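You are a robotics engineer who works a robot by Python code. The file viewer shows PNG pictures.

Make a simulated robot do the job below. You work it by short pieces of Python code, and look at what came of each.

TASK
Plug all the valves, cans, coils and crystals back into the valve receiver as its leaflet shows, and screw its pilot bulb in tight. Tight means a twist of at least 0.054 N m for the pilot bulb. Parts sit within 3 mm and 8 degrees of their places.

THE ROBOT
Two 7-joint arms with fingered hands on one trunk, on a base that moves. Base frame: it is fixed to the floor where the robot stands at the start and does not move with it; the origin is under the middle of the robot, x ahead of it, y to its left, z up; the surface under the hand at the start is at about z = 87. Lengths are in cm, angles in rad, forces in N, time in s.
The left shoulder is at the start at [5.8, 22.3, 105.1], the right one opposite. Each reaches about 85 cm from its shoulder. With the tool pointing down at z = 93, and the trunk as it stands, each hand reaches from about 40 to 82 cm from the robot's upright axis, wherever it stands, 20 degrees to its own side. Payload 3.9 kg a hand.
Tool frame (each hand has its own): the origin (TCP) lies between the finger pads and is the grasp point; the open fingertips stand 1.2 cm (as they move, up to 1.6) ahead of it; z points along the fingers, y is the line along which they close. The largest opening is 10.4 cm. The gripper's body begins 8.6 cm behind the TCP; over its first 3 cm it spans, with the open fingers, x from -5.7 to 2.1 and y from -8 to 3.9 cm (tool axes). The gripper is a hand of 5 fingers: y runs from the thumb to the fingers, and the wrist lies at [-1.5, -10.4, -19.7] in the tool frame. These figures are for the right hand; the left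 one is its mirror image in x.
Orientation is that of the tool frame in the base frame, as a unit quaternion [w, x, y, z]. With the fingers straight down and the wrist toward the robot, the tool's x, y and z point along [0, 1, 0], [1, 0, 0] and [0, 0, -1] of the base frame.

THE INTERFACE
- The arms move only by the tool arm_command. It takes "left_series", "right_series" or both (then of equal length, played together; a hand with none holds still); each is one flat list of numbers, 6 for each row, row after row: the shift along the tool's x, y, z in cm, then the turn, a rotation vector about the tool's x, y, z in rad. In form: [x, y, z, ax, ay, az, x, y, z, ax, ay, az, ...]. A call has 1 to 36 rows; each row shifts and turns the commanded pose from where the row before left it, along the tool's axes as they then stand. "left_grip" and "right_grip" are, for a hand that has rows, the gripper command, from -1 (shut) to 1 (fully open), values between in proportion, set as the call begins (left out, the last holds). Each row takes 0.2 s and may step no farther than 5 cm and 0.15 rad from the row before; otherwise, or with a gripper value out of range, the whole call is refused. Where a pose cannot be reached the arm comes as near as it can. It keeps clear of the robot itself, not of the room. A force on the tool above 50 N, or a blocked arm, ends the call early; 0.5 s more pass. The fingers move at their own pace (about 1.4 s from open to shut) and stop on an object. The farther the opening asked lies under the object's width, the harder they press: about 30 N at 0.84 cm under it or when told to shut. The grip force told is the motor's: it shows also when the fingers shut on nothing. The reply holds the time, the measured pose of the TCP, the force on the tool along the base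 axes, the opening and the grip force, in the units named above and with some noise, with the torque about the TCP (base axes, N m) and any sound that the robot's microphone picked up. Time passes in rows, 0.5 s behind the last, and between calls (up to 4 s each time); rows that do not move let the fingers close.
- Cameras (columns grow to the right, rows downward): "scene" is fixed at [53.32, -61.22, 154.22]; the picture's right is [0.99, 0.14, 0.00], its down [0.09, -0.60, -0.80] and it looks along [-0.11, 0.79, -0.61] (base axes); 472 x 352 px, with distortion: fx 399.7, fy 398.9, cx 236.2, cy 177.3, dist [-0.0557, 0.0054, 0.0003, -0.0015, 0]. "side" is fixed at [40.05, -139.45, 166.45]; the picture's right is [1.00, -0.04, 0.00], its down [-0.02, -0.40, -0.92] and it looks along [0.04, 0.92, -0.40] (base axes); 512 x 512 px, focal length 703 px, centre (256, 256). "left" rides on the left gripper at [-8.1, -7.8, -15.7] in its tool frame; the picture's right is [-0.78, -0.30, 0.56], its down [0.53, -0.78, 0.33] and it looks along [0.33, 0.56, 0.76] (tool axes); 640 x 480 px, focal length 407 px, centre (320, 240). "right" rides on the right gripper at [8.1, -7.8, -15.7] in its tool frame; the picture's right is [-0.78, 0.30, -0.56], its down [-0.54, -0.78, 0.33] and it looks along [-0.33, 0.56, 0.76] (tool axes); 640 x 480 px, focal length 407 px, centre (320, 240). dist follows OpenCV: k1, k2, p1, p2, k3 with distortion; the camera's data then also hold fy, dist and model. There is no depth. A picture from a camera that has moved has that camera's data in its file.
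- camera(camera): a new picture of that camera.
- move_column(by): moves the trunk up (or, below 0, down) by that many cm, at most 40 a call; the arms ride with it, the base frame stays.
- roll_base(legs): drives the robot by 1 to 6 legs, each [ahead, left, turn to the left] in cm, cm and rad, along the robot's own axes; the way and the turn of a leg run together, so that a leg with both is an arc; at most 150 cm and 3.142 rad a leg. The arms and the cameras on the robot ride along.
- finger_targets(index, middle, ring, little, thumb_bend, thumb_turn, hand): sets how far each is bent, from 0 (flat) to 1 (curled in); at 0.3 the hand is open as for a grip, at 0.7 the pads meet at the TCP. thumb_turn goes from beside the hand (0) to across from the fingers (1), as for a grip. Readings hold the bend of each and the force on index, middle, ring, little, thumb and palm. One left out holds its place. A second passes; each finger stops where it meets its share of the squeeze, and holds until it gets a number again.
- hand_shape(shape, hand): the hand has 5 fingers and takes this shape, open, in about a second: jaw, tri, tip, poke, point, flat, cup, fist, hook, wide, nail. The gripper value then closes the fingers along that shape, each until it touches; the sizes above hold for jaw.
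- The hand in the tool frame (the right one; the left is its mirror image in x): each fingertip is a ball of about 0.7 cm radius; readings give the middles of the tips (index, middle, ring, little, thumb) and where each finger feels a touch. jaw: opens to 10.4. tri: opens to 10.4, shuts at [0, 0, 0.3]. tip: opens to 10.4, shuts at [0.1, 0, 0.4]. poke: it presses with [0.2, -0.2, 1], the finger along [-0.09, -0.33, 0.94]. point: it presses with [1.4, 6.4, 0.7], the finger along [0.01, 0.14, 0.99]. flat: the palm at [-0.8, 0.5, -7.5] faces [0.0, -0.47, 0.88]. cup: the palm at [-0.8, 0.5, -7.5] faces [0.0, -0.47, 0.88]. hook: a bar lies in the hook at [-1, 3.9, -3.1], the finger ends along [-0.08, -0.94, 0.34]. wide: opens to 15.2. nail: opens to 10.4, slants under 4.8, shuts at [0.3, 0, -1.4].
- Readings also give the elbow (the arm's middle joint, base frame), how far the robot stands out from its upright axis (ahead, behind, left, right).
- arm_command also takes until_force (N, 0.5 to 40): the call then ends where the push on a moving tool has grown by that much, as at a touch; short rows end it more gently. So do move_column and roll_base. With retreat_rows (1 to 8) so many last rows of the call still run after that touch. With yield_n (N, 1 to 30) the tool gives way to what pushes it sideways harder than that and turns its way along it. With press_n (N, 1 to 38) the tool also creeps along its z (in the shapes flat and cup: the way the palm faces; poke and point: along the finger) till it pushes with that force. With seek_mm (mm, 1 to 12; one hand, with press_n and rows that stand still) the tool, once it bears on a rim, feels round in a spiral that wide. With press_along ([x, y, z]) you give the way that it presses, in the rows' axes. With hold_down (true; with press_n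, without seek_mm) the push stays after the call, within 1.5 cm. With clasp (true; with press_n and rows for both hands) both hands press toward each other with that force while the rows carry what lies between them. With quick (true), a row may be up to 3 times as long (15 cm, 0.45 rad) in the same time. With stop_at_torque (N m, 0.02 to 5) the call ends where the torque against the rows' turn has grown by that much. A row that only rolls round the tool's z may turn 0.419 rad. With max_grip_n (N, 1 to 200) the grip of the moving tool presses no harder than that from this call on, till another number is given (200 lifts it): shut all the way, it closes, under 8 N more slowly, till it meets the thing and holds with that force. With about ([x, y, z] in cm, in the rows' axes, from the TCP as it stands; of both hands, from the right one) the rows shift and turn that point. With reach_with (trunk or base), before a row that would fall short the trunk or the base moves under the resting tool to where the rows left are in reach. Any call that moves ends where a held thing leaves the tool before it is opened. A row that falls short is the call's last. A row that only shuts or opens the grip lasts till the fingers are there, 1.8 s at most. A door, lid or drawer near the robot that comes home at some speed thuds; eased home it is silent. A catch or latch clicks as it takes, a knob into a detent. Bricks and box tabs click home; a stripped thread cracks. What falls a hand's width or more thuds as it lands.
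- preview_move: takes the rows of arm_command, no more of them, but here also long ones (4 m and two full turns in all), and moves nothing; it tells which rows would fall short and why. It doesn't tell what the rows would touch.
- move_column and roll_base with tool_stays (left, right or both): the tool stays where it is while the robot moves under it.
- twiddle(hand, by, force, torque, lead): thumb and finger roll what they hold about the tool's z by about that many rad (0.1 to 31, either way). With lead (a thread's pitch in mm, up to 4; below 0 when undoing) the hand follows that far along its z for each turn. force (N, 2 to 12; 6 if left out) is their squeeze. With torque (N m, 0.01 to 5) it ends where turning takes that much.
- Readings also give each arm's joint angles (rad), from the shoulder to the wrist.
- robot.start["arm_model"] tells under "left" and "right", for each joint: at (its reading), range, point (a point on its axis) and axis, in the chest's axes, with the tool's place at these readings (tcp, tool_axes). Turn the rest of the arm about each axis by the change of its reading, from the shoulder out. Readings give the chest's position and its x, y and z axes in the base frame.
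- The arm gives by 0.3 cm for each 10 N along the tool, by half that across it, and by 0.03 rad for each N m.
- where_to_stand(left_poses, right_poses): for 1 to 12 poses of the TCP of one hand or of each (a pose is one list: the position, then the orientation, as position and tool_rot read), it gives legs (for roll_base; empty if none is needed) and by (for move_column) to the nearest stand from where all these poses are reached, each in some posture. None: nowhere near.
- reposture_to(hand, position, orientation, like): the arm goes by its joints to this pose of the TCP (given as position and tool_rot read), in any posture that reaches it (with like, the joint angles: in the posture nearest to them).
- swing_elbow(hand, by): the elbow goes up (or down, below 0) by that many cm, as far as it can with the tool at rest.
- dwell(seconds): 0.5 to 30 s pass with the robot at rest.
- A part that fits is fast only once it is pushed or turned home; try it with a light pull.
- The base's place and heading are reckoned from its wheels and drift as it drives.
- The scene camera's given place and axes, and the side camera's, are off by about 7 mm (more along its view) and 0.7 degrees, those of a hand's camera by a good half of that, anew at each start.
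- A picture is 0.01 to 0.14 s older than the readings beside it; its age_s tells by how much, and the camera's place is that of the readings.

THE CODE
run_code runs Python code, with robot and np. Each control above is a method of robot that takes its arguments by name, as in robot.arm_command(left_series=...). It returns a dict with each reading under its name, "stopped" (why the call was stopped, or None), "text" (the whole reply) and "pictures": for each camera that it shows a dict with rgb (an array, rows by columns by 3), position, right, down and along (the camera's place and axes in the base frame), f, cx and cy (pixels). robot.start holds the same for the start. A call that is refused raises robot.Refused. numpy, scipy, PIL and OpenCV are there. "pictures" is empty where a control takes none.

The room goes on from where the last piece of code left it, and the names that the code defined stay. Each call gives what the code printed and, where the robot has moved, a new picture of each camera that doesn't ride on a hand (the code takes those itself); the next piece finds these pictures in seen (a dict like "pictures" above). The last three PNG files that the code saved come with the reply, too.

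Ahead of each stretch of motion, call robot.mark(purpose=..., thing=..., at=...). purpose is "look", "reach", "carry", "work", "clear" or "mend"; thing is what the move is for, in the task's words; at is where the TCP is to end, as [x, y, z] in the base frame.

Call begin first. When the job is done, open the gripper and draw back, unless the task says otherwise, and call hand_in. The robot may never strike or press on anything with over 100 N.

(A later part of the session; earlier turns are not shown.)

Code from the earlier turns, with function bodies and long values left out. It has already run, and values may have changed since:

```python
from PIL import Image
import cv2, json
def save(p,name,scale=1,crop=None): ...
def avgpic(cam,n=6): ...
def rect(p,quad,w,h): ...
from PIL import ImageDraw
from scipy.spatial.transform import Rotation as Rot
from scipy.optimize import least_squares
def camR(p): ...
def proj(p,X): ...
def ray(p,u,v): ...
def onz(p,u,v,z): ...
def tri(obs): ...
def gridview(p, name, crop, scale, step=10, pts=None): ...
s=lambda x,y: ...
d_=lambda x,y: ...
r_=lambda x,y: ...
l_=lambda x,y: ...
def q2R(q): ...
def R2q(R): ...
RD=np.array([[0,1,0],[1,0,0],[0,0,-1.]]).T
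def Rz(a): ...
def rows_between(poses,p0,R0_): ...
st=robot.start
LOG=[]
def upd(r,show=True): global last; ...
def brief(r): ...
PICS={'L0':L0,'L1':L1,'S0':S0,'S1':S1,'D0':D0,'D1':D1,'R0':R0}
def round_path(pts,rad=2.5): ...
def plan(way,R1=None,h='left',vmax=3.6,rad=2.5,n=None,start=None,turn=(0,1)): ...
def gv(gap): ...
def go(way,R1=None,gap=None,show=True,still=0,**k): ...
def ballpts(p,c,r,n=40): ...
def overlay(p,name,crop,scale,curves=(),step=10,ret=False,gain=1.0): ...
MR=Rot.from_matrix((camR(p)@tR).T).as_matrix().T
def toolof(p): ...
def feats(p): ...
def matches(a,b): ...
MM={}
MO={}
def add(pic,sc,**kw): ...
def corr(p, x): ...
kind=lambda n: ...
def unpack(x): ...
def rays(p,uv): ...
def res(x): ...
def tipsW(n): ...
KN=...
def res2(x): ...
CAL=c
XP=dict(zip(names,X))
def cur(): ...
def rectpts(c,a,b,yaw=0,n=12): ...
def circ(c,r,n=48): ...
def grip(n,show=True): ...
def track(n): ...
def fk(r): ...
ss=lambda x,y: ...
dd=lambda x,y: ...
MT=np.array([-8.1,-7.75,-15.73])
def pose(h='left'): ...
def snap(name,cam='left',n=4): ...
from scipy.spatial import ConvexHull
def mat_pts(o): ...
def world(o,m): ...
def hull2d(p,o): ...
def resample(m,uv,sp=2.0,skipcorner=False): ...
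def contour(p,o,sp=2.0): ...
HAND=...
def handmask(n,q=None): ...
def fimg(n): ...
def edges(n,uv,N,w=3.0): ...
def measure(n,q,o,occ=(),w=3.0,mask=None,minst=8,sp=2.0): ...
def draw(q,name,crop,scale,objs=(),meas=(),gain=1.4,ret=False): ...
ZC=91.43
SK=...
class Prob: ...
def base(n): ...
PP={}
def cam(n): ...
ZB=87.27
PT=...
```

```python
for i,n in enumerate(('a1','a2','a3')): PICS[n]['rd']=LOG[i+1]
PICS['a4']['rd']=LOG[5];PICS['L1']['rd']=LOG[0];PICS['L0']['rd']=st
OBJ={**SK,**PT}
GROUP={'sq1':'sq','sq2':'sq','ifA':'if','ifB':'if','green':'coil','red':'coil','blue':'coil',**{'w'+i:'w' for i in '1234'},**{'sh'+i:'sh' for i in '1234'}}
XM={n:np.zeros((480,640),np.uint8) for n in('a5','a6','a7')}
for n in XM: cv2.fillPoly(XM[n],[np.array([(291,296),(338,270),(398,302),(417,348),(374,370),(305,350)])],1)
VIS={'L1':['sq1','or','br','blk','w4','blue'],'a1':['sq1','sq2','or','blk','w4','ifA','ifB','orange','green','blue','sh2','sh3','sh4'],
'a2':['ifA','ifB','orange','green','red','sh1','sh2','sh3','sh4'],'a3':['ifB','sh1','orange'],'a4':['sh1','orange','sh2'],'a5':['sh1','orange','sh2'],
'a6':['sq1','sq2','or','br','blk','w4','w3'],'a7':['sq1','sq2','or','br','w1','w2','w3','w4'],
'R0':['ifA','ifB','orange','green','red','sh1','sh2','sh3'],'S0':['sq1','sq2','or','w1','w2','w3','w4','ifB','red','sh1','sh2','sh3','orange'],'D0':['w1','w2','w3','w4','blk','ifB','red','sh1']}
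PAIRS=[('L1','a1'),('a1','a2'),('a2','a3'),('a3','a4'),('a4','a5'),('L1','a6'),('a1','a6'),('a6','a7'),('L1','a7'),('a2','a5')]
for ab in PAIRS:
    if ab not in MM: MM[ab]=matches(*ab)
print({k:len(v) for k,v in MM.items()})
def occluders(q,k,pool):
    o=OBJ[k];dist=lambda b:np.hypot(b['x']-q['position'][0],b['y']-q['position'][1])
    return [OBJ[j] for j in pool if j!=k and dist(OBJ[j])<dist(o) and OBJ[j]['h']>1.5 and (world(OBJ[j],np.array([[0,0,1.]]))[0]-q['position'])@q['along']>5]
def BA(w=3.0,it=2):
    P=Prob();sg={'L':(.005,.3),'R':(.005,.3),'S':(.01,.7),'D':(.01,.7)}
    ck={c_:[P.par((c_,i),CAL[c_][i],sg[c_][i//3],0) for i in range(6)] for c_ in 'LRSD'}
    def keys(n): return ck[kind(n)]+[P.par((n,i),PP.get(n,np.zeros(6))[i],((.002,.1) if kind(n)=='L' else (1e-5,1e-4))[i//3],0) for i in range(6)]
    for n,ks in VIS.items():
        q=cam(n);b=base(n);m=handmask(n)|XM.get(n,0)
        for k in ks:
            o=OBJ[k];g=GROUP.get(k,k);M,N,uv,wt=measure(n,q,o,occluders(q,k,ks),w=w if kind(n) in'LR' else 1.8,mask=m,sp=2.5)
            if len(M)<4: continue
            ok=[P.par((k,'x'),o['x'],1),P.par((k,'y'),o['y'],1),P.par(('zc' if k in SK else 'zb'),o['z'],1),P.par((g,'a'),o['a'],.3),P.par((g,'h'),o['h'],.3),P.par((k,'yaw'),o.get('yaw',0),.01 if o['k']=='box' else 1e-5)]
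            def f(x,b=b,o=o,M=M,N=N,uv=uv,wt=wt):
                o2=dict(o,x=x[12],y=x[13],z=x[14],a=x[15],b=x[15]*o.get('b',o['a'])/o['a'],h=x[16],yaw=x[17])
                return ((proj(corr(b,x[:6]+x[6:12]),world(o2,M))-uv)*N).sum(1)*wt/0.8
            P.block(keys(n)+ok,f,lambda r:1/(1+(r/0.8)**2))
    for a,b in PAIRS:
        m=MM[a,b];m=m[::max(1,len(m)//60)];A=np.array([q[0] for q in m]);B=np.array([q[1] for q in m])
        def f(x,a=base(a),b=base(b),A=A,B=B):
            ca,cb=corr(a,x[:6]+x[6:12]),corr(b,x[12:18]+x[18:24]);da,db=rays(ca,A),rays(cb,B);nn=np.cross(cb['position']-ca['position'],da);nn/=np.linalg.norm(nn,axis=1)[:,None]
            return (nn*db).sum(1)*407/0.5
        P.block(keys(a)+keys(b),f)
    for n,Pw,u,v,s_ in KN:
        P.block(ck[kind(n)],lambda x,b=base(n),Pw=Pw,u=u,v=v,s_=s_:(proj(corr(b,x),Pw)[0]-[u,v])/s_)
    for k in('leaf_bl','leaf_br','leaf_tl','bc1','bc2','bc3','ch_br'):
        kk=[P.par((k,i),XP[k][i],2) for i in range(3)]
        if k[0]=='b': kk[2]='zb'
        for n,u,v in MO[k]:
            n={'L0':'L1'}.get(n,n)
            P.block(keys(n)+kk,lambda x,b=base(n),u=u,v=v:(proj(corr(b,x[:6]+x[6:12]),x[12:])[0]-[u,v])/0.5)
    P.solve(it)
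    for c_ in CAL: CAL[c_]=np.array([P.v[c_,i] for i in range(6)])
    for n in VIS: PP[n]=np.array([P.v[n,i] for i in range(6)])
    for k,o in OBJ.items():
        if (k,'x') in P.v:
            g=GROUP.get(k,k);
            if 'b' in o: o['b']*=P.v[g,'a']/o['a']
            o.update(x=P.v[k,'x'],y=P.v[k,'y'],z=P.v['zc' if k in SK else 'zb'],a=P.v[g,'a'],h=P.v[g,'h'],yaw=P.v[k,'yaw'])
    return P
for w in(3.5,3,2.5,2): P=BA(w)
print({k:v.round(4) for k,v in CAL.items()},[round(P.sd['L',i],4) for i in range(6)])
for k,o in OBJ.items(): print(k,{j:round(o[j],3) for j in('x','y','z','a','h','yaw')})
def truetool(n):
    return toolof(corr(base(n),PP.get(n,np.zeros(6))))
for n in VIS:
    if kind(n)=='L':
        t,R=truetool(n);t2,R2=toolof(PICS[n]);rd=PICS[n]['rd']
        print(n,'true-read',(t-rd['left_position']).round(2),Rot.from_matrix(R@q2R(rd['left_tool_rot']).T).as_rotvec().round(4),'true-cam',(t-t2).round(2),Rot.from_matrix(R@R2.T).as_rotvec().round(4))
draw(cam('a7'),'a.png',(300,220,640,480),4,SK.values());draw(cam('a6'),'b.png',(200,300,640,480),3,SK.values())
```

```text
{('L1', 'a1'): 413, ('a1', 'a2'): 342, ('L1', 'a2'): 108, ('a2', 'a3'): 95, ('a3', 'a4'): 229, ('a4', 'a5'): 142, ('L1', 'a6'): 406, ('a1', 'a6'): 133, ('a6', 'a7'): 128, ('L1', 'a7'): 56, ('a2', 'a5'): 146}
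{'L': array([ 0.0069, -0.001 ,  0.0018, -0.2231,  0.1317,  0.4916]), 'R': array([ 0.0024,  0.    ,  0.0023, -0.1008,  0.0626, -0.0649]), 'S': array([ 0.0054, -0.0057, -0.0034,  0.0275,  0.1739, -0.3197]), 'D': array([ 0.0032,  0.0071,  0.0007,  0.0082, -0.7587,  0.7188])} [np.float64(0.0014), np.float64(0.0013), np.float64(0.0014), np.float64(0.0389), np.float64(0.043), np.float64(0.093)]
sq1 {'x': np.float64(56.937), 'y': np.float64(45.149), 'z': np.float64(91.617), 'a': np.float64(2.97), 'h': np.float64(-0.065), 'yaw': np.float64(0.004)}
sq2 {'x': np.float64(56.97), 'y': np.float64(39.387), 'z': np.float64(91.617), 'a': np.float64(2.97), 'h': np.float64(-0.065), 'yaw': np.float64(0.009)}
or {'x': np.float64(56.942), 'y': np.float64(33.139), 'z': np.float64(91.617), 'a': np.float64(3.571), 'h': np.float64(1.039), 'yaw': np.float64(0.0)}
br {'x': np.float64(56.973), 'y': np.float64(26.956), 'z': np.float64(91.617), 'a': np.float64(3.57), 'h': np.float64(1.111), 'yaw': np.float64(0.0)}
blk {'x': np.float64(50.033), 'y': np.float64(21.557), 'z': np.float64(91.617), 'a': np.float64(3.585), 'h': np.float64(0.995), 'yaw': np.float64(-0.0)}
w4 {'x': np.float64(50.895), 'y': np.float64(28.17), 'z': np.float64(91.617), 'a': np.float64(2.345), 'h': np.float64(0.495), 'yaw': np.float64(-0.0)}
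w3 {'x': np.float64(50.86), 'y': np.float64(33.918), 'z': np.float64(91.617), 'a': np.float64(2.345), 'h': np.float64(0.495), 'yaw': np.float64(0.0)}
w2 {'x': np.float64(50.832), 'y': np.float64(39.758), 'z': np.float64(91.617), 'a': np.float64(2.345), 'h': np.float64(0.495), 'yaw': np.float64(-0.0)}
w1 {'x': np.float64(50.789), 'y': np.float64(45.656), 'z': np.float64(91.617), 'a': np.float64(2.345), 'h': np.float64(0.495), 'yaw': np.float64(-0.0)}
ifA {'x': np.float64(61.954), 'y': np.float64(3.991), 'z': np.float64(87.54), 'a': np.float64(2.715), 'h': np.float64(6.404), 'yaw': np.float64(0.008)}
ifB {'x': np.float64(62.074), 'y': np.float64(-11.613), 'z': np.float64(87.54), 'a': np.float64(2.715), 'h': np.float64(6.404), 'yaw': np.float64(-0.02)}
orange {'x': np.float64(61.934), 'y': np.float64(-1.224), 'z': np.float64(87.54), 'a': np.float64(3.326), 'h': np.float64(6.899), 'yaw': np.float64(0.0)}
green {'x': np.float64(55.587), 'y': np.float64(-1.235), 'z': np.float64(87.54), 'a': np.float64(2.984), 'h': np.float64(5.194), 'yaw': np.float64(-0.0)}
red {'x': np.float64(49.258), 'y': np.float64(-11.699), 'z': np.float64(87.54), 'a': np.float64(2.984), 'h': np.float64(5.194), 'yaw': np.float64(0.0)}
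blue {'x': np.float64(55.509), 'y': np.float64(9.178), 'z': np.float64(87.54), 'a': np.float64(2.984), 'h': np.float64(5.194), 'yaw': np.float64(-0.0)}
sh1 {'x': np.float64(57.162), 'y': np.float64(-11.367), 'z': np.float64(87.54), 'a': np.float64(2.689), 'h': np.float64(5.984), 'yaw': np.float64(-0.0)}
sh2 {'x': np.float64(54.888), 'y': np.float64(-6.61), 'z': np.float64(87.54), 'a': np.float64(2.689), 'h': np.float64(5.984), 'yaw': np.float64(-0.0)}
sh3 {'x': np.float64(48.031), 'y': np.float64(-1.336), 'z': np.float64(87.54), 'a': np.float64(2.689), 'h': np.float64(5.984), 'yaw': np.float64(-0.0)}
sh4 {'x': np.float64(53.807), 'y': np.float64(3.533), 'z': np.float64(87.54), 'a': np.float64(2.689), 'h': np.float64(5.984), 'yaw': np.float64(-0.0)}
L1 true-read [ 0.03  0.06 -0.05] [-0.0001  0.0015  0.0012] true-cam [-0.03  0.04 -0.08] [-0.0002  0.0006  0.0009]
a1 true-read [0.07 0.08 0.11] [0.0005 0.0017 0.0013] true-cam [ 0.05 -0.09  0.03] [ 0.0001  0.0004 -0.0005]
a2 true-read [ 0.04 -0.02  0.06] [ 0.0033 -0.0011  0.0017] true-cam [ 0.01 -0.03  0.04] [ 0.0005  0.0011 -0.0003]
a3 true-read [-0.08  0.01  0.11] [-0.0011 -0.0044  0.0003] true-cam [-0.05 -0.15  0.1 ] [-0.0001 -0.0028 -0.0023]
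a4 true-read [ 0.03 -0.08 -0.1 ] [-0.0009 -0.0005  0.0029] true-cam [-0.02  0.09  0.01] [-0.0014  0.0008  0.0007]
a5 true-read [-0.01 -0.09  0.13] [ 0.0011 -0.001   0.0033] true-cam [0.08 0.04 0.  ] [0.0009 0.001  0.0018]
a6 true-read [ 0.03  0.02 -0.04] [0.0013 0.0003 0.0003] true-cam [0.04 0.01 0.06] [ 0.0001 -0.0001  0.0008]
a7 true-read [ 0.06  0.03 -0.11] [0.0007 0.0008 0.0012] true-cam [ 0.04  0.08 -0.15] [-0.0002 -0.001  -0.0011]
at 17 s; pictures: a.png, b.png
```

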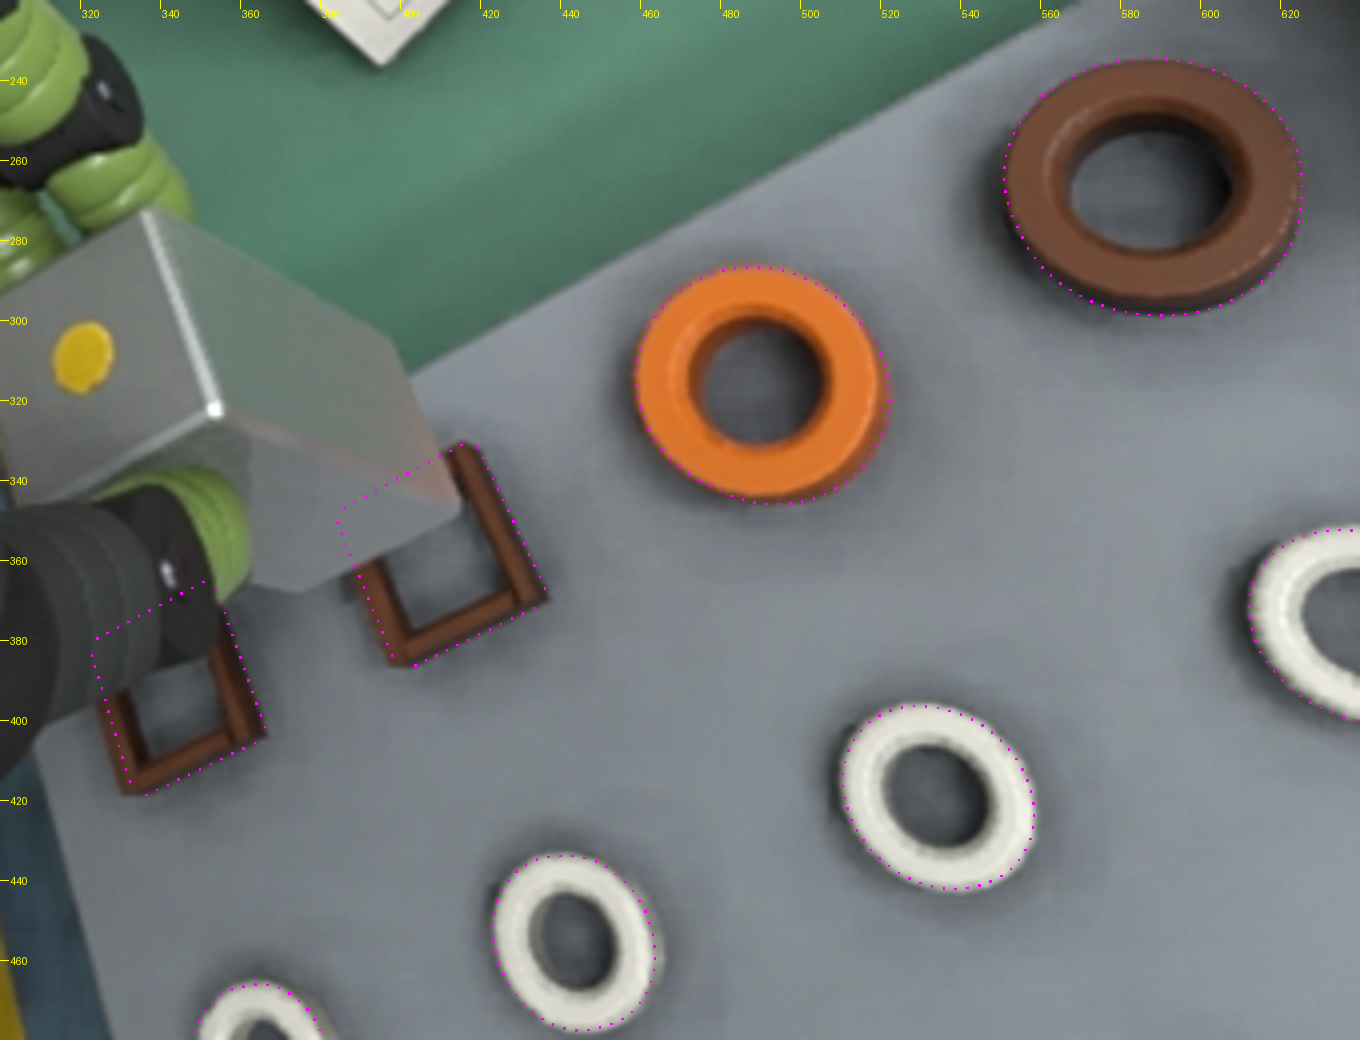

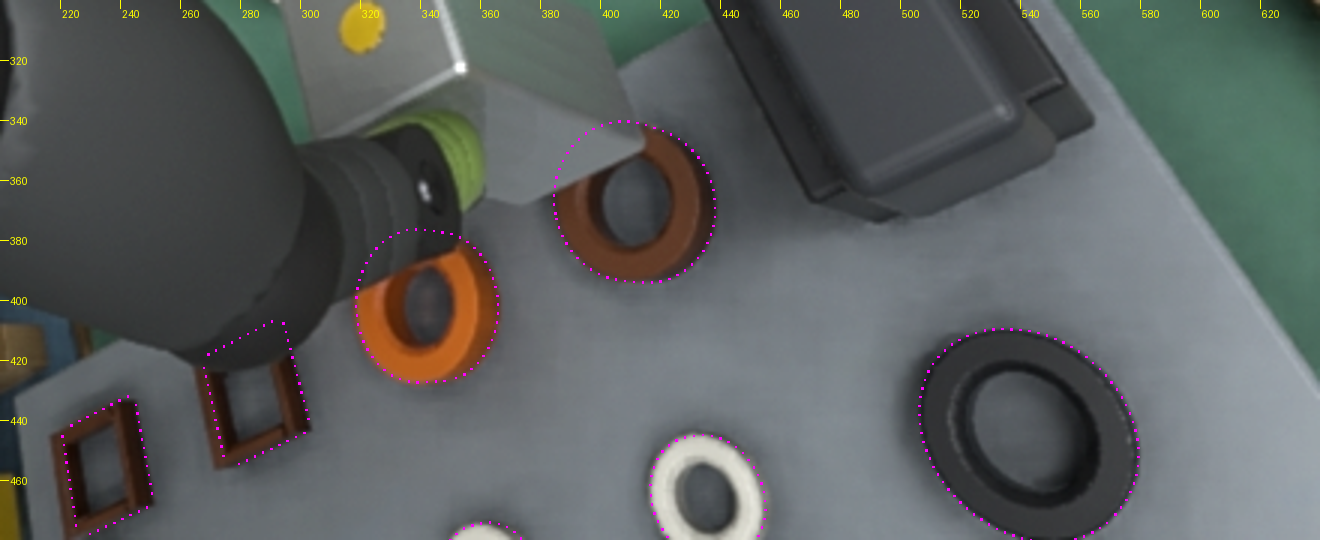

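```python
def fimg(n):
    p=PICS[n]
    if 'f32b' not in p:
        y=cv2.cvtColor(p['rgb'].astype(np.float32)/255,cv2.COLOR_RGB2YCrCb)*255*np.float32([1.7,1.2,1.2]);p['f32b']=cv2.GaussianBlur(y,(0,0),0.5)
    return p['f32b']
for k,y in(('sq1',45.2),('sq2',39.42)): SK[k].update(a=2.8,b=2.8,h=0.75,x=56.92,y=y,yaw=0.008)
for i in '1234': SK['w'+i].update(prof=[(1,1),(0.99,1)],h=0.6)
for o in SK.values(): o['z']=91.5
VIS['S0']=['or','w1','w2','w3','w4','ifB','red','sh1','sh2','sh3','orange']
for w in(2.5,2,2,2): P=BA(w)
def report():
    print({k:v.round(4) for k,v in CAL.items()},[round(float(P.sd['L',i]),4) for i in range(6)])
    for k,o in OBJ.items(): print(k,{j:round(float(o.get(j,0)),3) for j in('x','y','z','a','h','yaw')})
    for n in VIS:
        if kind(n)=='L':
            t,R=truetool(n);t2,R2=toolof(PICS[n]);rd=PICS[n]['rd']
            print(n,'true-read',(t-rd['left_position']).round(2),Rot.from_matrix(R@q2R(rd['left_tool_rot']).T).as_rotvec().round(4),'true-cam',(t-t2).round(2),Rot.from_matrix(R@R2.T).as_rotvec().round(4))
report()
draw(cam('a7'),'a.png',(300,220,640,480),4,SK.values());draw(cam('a6'),'b.png',(200,300,640,480),3,SK.values());draw(cam('a3'),'c.png',(280,260,480,480),5,[PT['ifB'],PT['sh1']])
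```

```text
{'L': array([ 0.0062, -0.0013,  0.002 , -0.2244,  0.148 ,  0.4646]), 'R': array([ 0.0024, -0.001 ,  0.0016, -0.1407,  0.0873, -0.0795]), 'S': array([ 0.0008, -0.0042, -0.0054,  0.1716,  0.5139, -0.3643]), 'D': array([-0.0001,  0.0086, -0.0016,  0.2471, -0.3018,  0.726 ])} [0.0014, 0.0013, 0.0014, 0.0391, 0.043, 0.093]
sq1 {'x': 56.837, 'y': 45.065, 'z': 91.527, 'a': 2.839, 'h': 0.725, 'yaw': 0.005}
sq2 {'x': 56.88, 'y': 39.299, 'z': 91.527, 'a': 2.839, 'h': 0.725, 'yaw': 0.01}
or {'x': 56.919, 'y': 33.11, 'z': 91.527, 'a': 3.543, 'h': 1.179, 'yaw': 0.0}
br {'x': 56.954, 'y': 26.932, 'z': 91.527, 'a': 3.537, 'h': 1.287, 'yaw': -0.0}
blk {'x': 50.015, 'y': 21.544, 'z': 91.527, 'a': 3.579, 'h': 1.115, 'yaw': -0.0}
w4 {'x': 50.863, 'y': 28.084, 'z': 91.527, 'a': 2.39, 'h': 0.678, 'yaw': -0.0}
w3 {'x': 50.828, 'y': 33.846, 'z': 91.527, 'a': 2.39, 'h': 0.678, 'yaw': 0.0}
w2 {'x': 50.789, 'y': 39.632, 'z': 91.527, 'a': 2.39, 'h': 0.678, 'yaw': -0.0}
w1 {'x': 50.737, 'y': 45.391, 'z': 91.527, 'a': 2.39, 'h': 0.678, 'yaw': 0.0}
ifA {'x': 61.933, 'y': 3.966, 'z': 87.564, 'a': 2.706, 'h': 6.398, 'yaw': 0.009}
ifB {'x': 62.049, 'y': -11.635, 'z': 87.564, 'a': 2.706, 'h': 6.398, 'yaw': -0.025}
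orange {'x': 61.907, 'y': -1.252, 'z': 87.564, 'a': 3.328, 'h': 6.915, 'yaw': 0.0}
green {'x': 55.566, 'y': -1.256, 'z': 87.564, 'a': 2.988, 'h': 5.216, 'yaw': 0.0}
red {'x': 49.233, 'y': -11.703, 'z': 87.564, 'a': 2.988, 'h': 5.216, 'yaw': -0.0}
blue {'x': 55.487, 'y': 9.152, 'z': 87.564, 'a': 2.988, 'h': 5.216, 'yaw': -0.0}
sh1 {'x': 57.141, 'y': -11.377, 'z': 87.564, 'a': 2.689, 'h': 5.956, 'yaw': -0.0}
sh2 {'x': 54.866, 'y': -6.614, 'z': 87.564, 'a': 2.689, 'h': 5.956, 'yaw': -0.0}
sh3 {'x': 48.012, 'y': -1.333, 'z': 87.564, 'a': 2.689, 'h': 5.956, 'yaw': -0.0}
sh4 {'x': 53.786, 'y': 3.508, 'z': 87.564, 'a': 2.689, 'h': 5.956, 'yaw': -0.0}
L1 true-read [ 0.02  0.07 -0.06] [-0.0006  0.0014  0.0012] true-cam [-0.05  0.05 -0.09] [-0.0007  0.0005  0.0008]
a1 true-read [0.06 0.08 0.11] [0.0005 0.002  0.0012] true-cam [ 0.05 -0.1   0.03] [ 0.0001  0.0006 -0.0005]
a2 true-read [ 0.03 -0.    0.06] [ 0.0032 -0.001   0.0013] true-cam [ 0.01 -0.02  0.04] [ 0.0004  0.0012 -0.0008]
a3 true-read [-0.09 -0.    0.12] [-0.0007 -0.0045  0.0002] true-cam [-0.06 -0.16  0.11] [ 0.0003 -0.0028 -0.0024]
a4 true-read [ 0.02 -0.09 -0.09] [-0.0009 -0.0008  0.0026] true-cam [-0.03  0.08  0.02] [-0.0014  0.0005  0.0004]
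a5 true-read [-0.02 -0.09  0.13] [ 0.0012 -0.0013  0.0032] true-cam [0.07 0.04 0.  ] [0.001  0.0007 0.0017]
a6 true-read [ 0.02  0.03 -0.06] [ 0.0006 -0.0001  0.    ] true-cam [0.03 0.02 0.04] [-0.0005 -0.0004  0.0005]
a7 true-read [ 0.06  0.02 -0.12] [0.0013 0.0019 0.0026] true-cam [ 0.04  0.06 -0.16] [0.0004 0.0001 0.0003]
at 17 s; pictures: a.png, b.png, c.png
```

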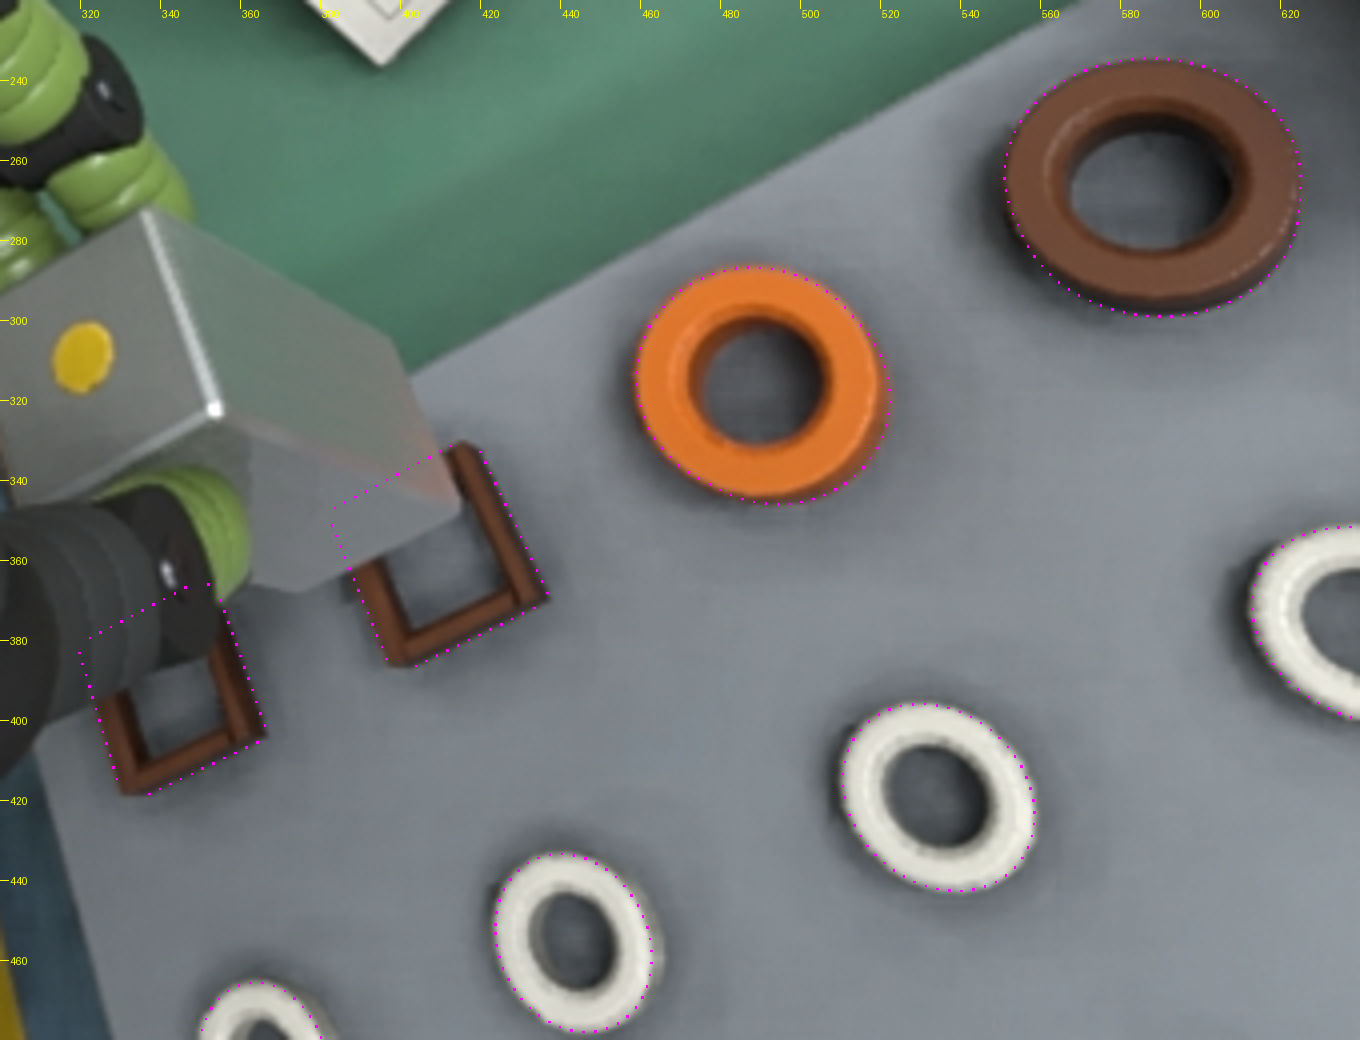

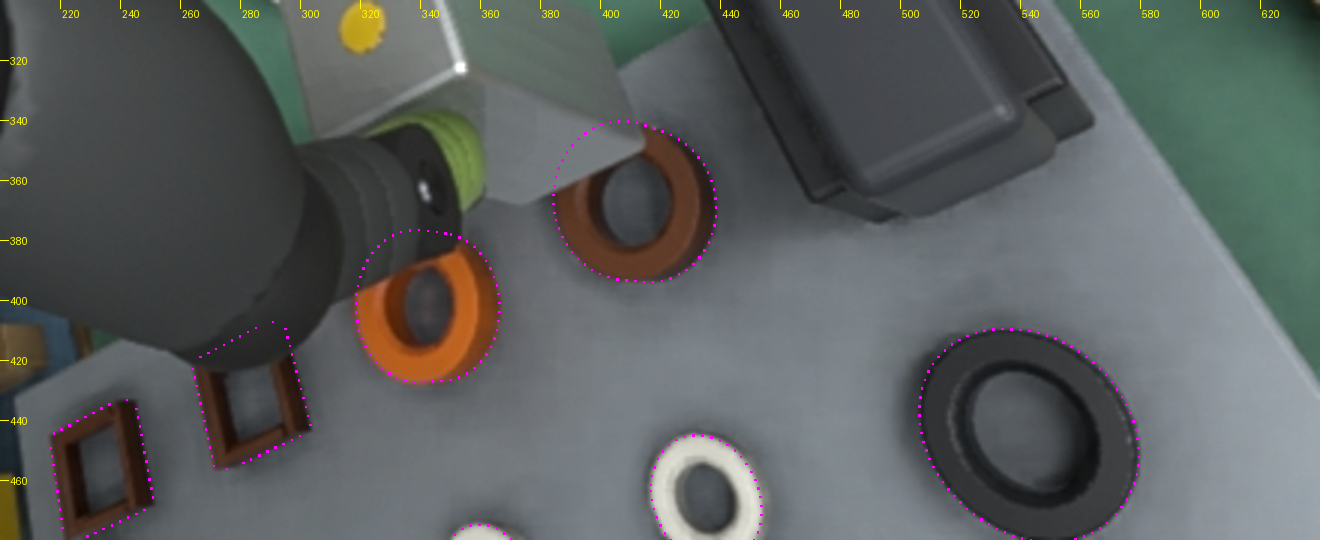

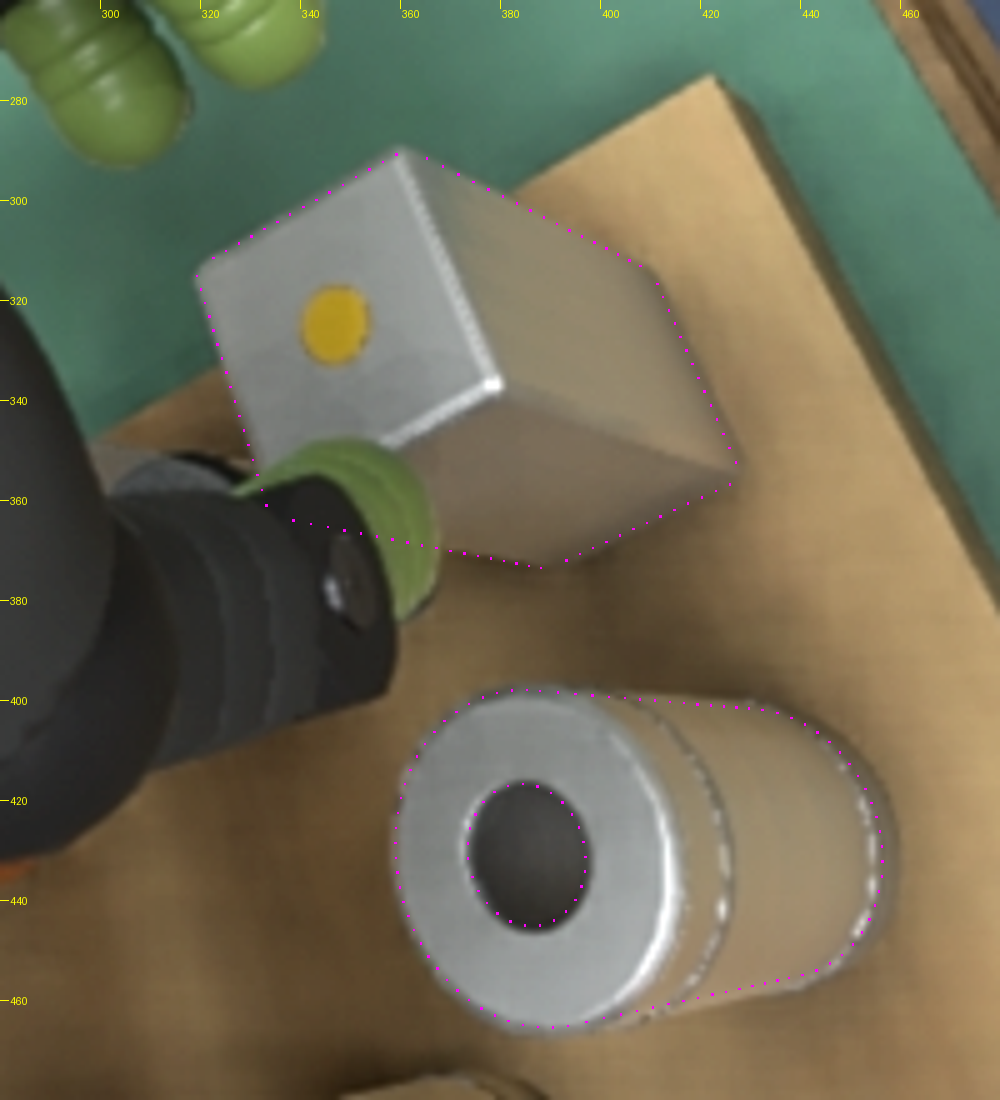

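```python
def contour(p,o,sp=2.0):
    if o.get('only'): M,N=np.zeros((0,3)),np.zeros((0,2))
    else:
        m,uv=hull2d(p,o);M,N=resample(m,uv,sp,o['k']=='box')
    for z,r in o.get('rings',[]):
        t=np.linspace(0,2*np.pi,72,endpoint=False);m=np.c_[r*np.cos(t),r*np.sin(t),z+0*t];uv=proj(p,world(o,m));h=ConvexHull(uv).vertices
        M2,N2=resample(m[h],uv[h],sp);M=np.r_[M,M2];N=np.r_[N,N2]
    return M,N
for i in '1234': PT['sh'+i].update(only=True)
VIS['S0']=['or','w1','w2','w3','w4','ifB','red','orange'];VIS['D0']=['w1','w2','w3','w4','blk','ifB','red']
for w in(2.5,2,2,2): P=BA(w)
report()
# held part: pose in the tool frame, fitted in a camera fixed to the tool
def toolcam(n):
    b=base(n);b.update(position=MT.copy(),right=MR[0],down=MR[1],along=MR[2]);return corr(b,CAL['L'])
FL=RD.T  # part axes (up) in tool axes for a straight-down tool
def fitheld(n,model,foot,R=None,sig=(0.3,0.3,0.15,0.08,0.08,0.08),ws=(5,4,3,2,2),contact=None,mask=None,prior=None):
    q=toolcam(n);R0_=FL.copy() if R is None else R;x=np.r_[foot,0,0,0.];x0=x.copy() if prior is None else prior
    mk=lambda x:dict(model,x=x[0],y=x[1],z=x[2],R=Rot.from_rotvec(x[3:]).as_matrix()@R0_)
    m=handmask(n) if mask is None else mask
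    for w in ws:
        M,N,uv,wt=measure(n,q,mk(x),w=w,mask=m,minst=5,sp=1.5)
        def f(x):
            o=mk(x);r=((proj(q,world(o,M))-uv)*N).sum(1)*wt/0.7
            r=np.sign(r)*np.sqrt(np.log1p(r*r))*0.7
            ex=[]
            if contact is not None:
                ax=o['R'][:,2];c=x[:3]+ax*(contact[2]-x[2])/ax[2];ex=[(c[1]-contact[1])/0.06,(c[0]-contact[0])/contact[3]]
            return np.r_[r,(x-x0)/sig,ex]
        s=least_squares(f,x);x=s.x
    o=mk(x);o['sd']=np.sqrt(np.diag(np.linalg.inv(s.jac.T@s.jac)));o['uv']=uv;o['rv']=x[3:];return o
def gripcentre(n,sx=0.5):
    T=PICS[n]['tips'];return [T[4,0],((T[0,1]+T[1,1])/2+T[4,1])/2+0.03,T[[0,1,4],2].mean(),sx]
t4,R4=truetool('a4');f0=(np.array([PT['ifB'][k] for k in 'xyz'])-t4)@R4;print('foot from pick',f0.round(2))
for n in('a4','a5','a6','a7'):
    H=fitheld(n,PT['ifB'],f0,contact=gripcentre(n));print(n,np.round([H['x'],H['y'],H['z']],2),H['rv'].round(3),H['sd'].round(3),np.round(gripcentre(n),2))
draw(toolcam('a7'),'a.png',(270,250,440,400),7,[H],[H['uv']])
```

```text
{'L': array([ 0.0065,  0.0003, -0.    , -0.1912,  0.1445,  0.4809]), 'R': array([ 0.0038,  0.0006,  0.0026, -0.0816,  0.0072, -0.041 ]), 'S': array([ 0.0004, -0.0051, -0.0053,  0.0825,  0.5407, -0.3949]), 'D': array([-0.0013,  0.008 , -0.0015,  0.1498, -0.0863,  0.6144])} [0.0017, 0.0014, 0.0015, 0.0407, 0.0466, 0.0938]
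sq1 {'x': 56.87, 'y': 45.147, 'z': 91.521, 'a': 2.839, 'h': 0.741, 'yaw': 0.005}
sq2 {'x': 56.906, 'y': 39.362, 'z': 91.521, 'a': 2.839, 'h': 0.741, 'yaw': 0.009}
or {'x': 56.941, 'y': 33.157, 'z': 91.521, 'a': 3.547, 'h': 1.187, 'yaw': 0.0}
br {'x': 56.975, 'y': 26.971, 'z': 91.521, 'a': 3.546, 'h': 1.272, 'yaw': -0.0}
blk {'x': 50.023, 'y': 21.574, 'z': 91.521, 'a': 3.584, 'h': 1.107, 'yaw': -0.0}
w4 {'x': 50.875, 'y': 28.124, 'z': 91.521, 'a': 2.395, 'h': 0.675, 'yaw': -0.0}
w3 {'x': 50.843, 'y': 33.899, 'z': 91.521, 'a': 2.395, 'h': 0.675, 'yaw': 0.0}
w2 {'x': 50.806, 'y': 39.699, 'z': 91.521, 'a': 2.395, 'h': 0.675, 'yaw': 0.0}
w1 {'x': 50.757, 'y': 45.479, 'z': 91.521, 'a': 2.395, 'h': 0.675, 'yaw': 0.0}
ifA {'x': 61.927, 'y': 3.97, 'z': 87.478, 'a': 2.69, 'h': 6.512, 'yaw': 0.007}
ifB {'x': 62.026, 'y': -11.617, 'z': 87.478, 'a': 2.69, 'h': 6.512, 'yaw': -0.021}
orange {'x': 61.915, 'y': -1.241, 'z': 87.478, 'a': 3.315, 'h': 7.013, 'yaw': 0.0}
green {'x': 55.581, 'y': -1.246, 'z': 87.478, 'a': 2.982, 'h': 5.29, 'yaw': -0.0}
red {'x': 49.246, 'y': -11.699, 'z': 87.478, 'a': 2.982, 'h': 5.29, 'yaw': -0.0}
blue {'x': 55.496, 'y': 9.167, 'z': 87.478, 'a': 2.982, 'h': 5.29, 'yaw': -0.0}
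sh1 {'x': 57.104, 'y': -11.404, 'z': 87.478, 'a': 2.782, 'h': 6.171, 'yaw': -0.0}
sh2 {'x': 54.834, 'y': -6.635, 'z': 87.478, 'a': 2.782, 'h': 6.171, 'yaw': -0.0}
sh3 {'x': 48.029, 'y': -1.38, 'z': 87.478, 'a': 2.782, 'h': 6.171, 'yaw': -0.0}
sh4 {'x': 53.776, 'y': 3.504, 'z': 87.478, 'a': 2.782, 'h': 6.171, 'yaw': 0.0}
L1 true-read [ 0.01  0.04 -0.02] [-0.0011  0.0012  0.0015] true-cam [-0.05  0.02 -0.05] [-0.0012  0.0004  0.0012]
a1 true-read [0.06 0.03 0.13] [-0.0001  0.0022  0.0017] true-cam [ 0.05 -0.14  0.05] [-0.0004  0.0008  0.    ]
a2 true-read [ 0.05 -0.04  0.06] [ 0.0031 -0.0002  0.0022] true-cam [ 0.02 -0.06  0.04] [0.0004 0.002  0.0002]
a3 true-read [-0.08  0.05  0.06] [-0.0003 -0.0043 -0.0008] true-cam [-0.05 -0.1   0.05] [ 0.0007 -0.0026 -0.0034]
a4 true-read [ 0.03 -0.03 -0.08] [-0.0001 -0.001   0.0017] true-cam [-0.02  0.14  0.03] [-0.0006  0.0003 -0.0005]
a5 true-read [-0.02 -0.06  0.04] [ 0.0023 -0.002   0.0023] true-cam [ 0.07  0.07 -0.09] [0.0021 0.0001 0.0007]
a6 true-read [ 0.02  0.02 -0.02] [ 0.0002 -0.0002  0.0004] true-cam [0.03 0.01 0.07] [-0.001  -0.0005  0.0009]
a7 true-read [ 0.06  0.02 -0.06] [0.0011 0.0017 0.003 ] true-cam [ 0.04  0.07 -0.09] [ 0.0002 -0.0001  0.0008]
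foot from pick [-0.08 -0.33  5.93]
a4 [-0.05 -0.24  6.12] [ 0.022 -0.016  0.006] [0.022 0.029 0.066 0.009 0.005 0.015] [-0.06 -0.07  0.33  0.5 ]
a5 [-0.02 -0.24  5.94] [0.031 0.002 0.03 ] [0.023 0.023 0.075 0.009 0.007 0.011] [-0.05 -0.05  0.37  0.5 ]
a6 [ 0.02 -0.24  5.96] [0.027 0.021 0.038] [0.036 0.033 0.108 0.012 0.009 0.013] [-0.05 -0.08  0.41  0.5 ]
a7 [-0.09 -0.29  5.74] [ 0.044 -0.024  0.012] [0.025 0.028 0.085 0.011 0.007 0.011] [-0.05 -0.07  0.38  0.5 ]
at 17 s; pictures: a.png
```

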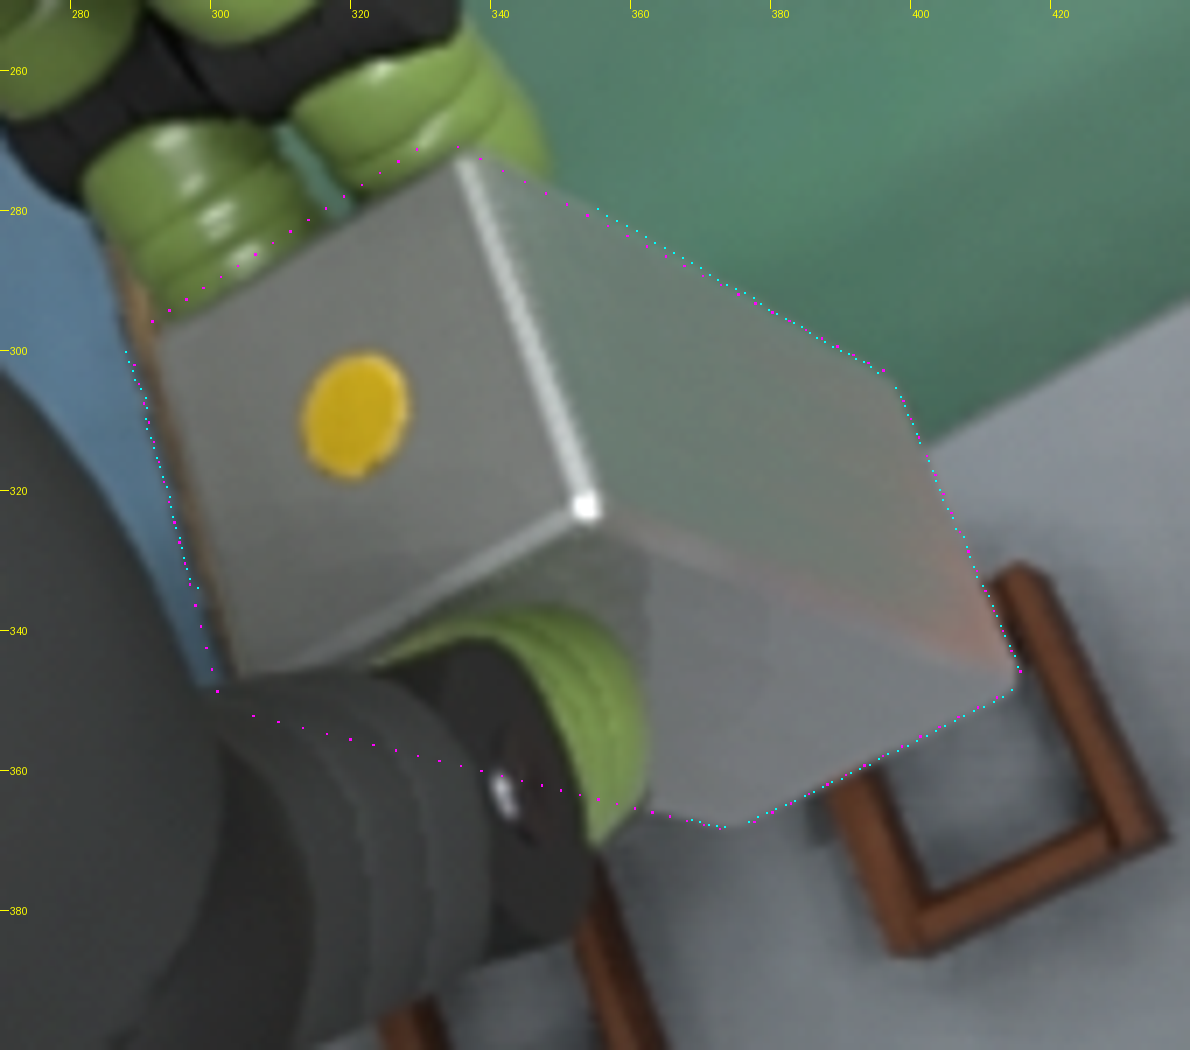

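```python
def thumbmask(n):
    m=np.zeros((480,640),np.uint8);p=toolcam(n);T=PICS[n]['tips']
    cv2.fillPoly(m,[np.array([(0,255),(235,280),(275,305),(298,345),(312,400),(300,418),(280,427),(250,420),(180,392),(0,480)])],1)
    def blob(P,r):
        pts=np.concatenate([proj(p,ballpts(p,np.array(c,float),ri)) for c,ri in zip(P,r)]);cv2.fillConvexPoly(m,cv2.convexHull(pts.astype(np.int32)),1)
    th=T[4];k=np.clip((th[1]+5.9)/3.9,0,1.3);j=th+[0,0.6-1.5*k,-1.7]
    blob([th,j],[0.8,0.85]);blob([j,[0,j[1]-0.3,-4.5]],[0.85,1.1]);return m
IFM=dict(PT['ifB'],rings=[(1.008,0.275)])
for n in('a4','a5','a6','a7'):
    H=fitheld(n,IFM,[-0.03,-0.25,5.97],sig=(0.3,0.3,0.06,0.05,0.05,0.05),ws=(4,3,2,2,1.5),contact=gripcentre(n),mask=thumbmask(n));print(n,np.round([H['x'],H['y'],H['z']],2),H['rv'].round(3),H['sd'].round(3))
    if n=='a5': H5=H
draw(toolcam('a7'),'a.png',(270,250,440,400),7,[H],[H['uv']])
```

```text
a4 [-0.06 -0.26  6.05] [ 0.011 -0.012  0.023] [0.019 0.023 0.041 0.004 0.003 0.011]
a5 [-0.01 -0.24  5.97] [0.036 0.001 0.036] [0.018 0.016 0.045 0.004 0.004 0.009]
a6 [ 0.01 -0.25  5.95] [0.041 0.007 0.041] [0.024 0.016 0.047 0.003 0.004 0.011]
a7 [-0.02 -0.23  5.93] [0.034 0.002 0.013] [0.019 0.016 0.045 0.003 0.004 0.01 ]
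at 17 s; pictures: a.png
```

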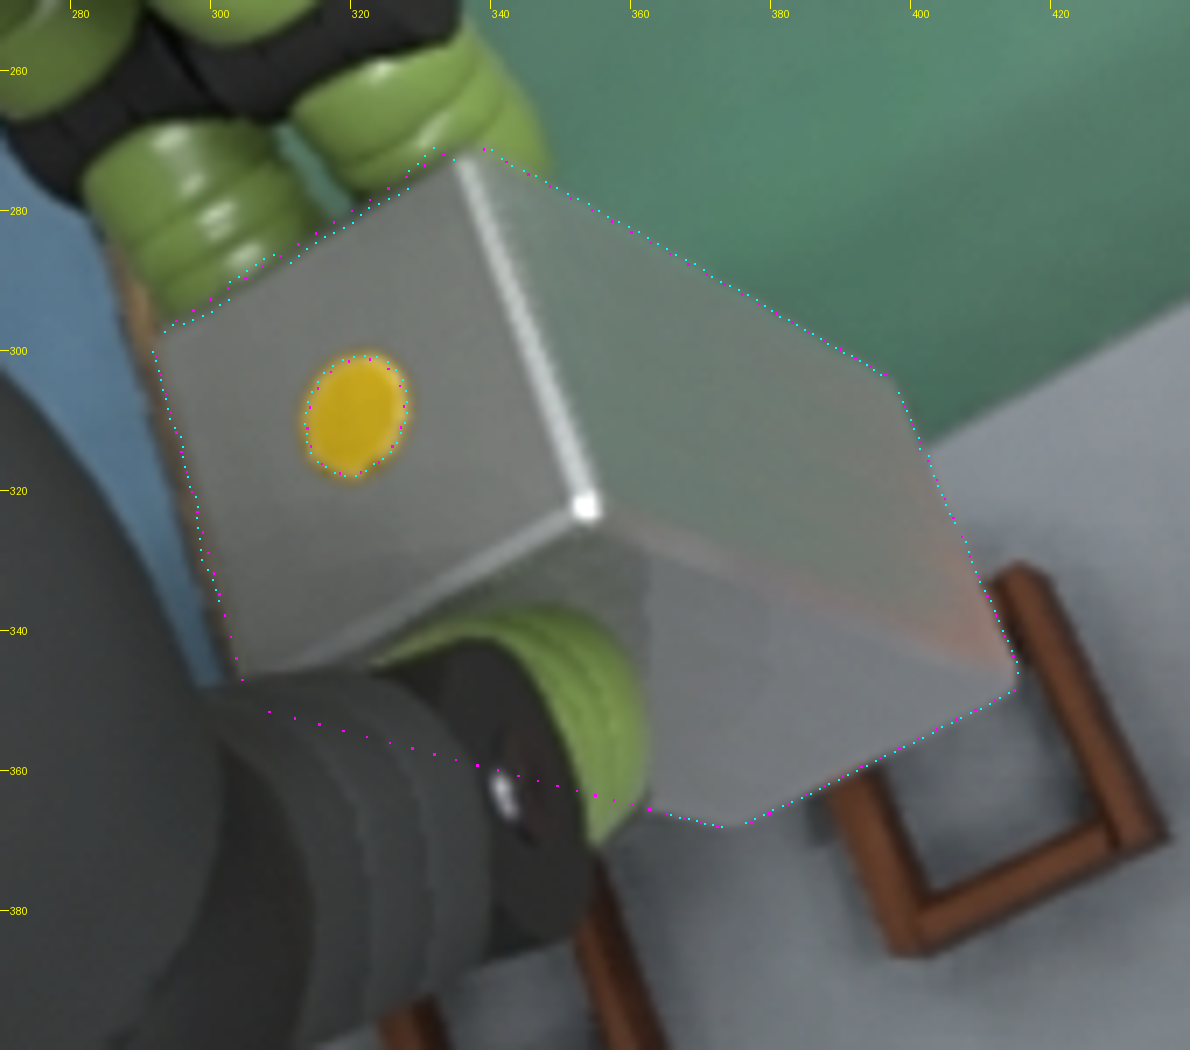

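```python
def held(model,foot,rv): return dict(model,x=foot[0],y=foot[1],z=foot[2],R=Rot.from_rotvec(rv).as_matrix()@FL,rv=np.array(rv))
footof=lambda H:np.array([H['x'],H['y'],H['z']])
def toolfor(H,foot,yaw=0.007):
    R=Rz(yaw)@H['R'].T;return np.array(foot)-R@footof(H),R
def inworld(H,t,R):
    f=t+R@footof(H);return dict(H,x=f[0],y=f[1],z=f[2],R=R@H['R'])
def camat(n,t,R):
    b=base(n);C=MR@R.T;b.update(position=t+R@MT,right=C[0],down=C[1],along=C[2]);return corr(b,CAL['L'])
def loc(n,keys,H=None,occ=(),ws=(4,3,2,2),show=True):
    rd=PICS[n]['rd'];t0=np.array(rd['left_position'],float);R0_=q2R(rd['left_tool_rot']);x=np.zeros(6)
    tR=lambda x:(t0+x[:3],Rot.from_rotvec(x[3:]).as_matrix()@R0_)
    m=handmask(n)
    if H is not None: cv2.fillConvexPoly(m,hull2d(toolcam(n),H)[1].round().astype(np.int32),1)
    for w in ws:
        q=camat(n,*tR(x));D=[]
        for k in keys:
            o=OBJ[k];M,N,uv,wt=measure(n,q,o,occluders(q,k,list(occ)),w=w,mask=m)
            if len(M): D.append((world(o,M),N,uv,wt))
        X,N,uv,wt=[np.concatenate(z) for z in zip(*D)]
        def f(x):
            r=((proj(camat(n,*tR(x)),X)-uv)*N).sum(1)*wt/0.7
            return np.r_[np.sign(r)*np.sqrt(np.log1p(r*r))*0.6,x/[.08,.08,.06,.002,.002,.002]]
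        x=least_squares(f,x,x_scale=[.1,.1,.1,.003,.003,.003]).x
    if show: print('loc',n,'true-read',x[:3].round(2),x[3:].round(4),len(X))
    return tR(x)
H=held(IFM,[-0.01,-0.24,5.96],[0.036,0.003,0.028])
def top(k): o=OBJ[k];return np.array([o['x'],o['y'],o['z']+o['h']])
t,R=toolfor(H,top('sq1')+[0,0,1.4]);print(t)
r=go([t+[0,-0.5,2.2],t],R,rad=3,still=1)
snap('a8');tt,RR_=loc('a8',['sq1','sq2','or','w1','w2','w3'],H)
Hw=inworld(H,tt,RR_);print('foot - socket',(footof(Hw)-top('sq1')).round(2),Rot.from_matrix(Hw['R']).as_rotvec().round(3))
draw(camat('a8',tt,RR_),'a.png',(270,200,640,480),4,[Hw]+[SK[k] for k in('sq1','sq2','or','w1','w2','w3')])
D=snap('D_a8','side');S=snap('S_a8','scene');draw(cam('S_a8'),'s.png',(270,90,330,150),12,[Hw,SK['sq1']]);
```

```text
[56.89457856 45.17829869 99.62593448]
t 18.9 pos [56.83, 45.14, 99.43] rot [-0.004 -0.035  0.031] F [0.0, 0.1, -0.4] M [0.02, 0.01, 0.02] gap 2.15 grip 20.1 ff [11.4, 8.4, 0.1, 0.1, 19.7, 0.1] stop None
   extra {'left_touch': [[-0.75, 1.2, 0.34], [0.9, 1.37, 0.25], None, None, [0.02, -1.43, 0.33]], "left joints allow a turn about the tool's z of": [1.571, -2.443]}
loc a8 true-read [-0.04  0.01  0.03] [-0.0006 -0.0001  0.0038] 397
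foot - socket [-0.11 -0.04  1.23] [-0.002  0.001  0.007]
at 19 s; pictures: scene, side, a.png, s.png
```

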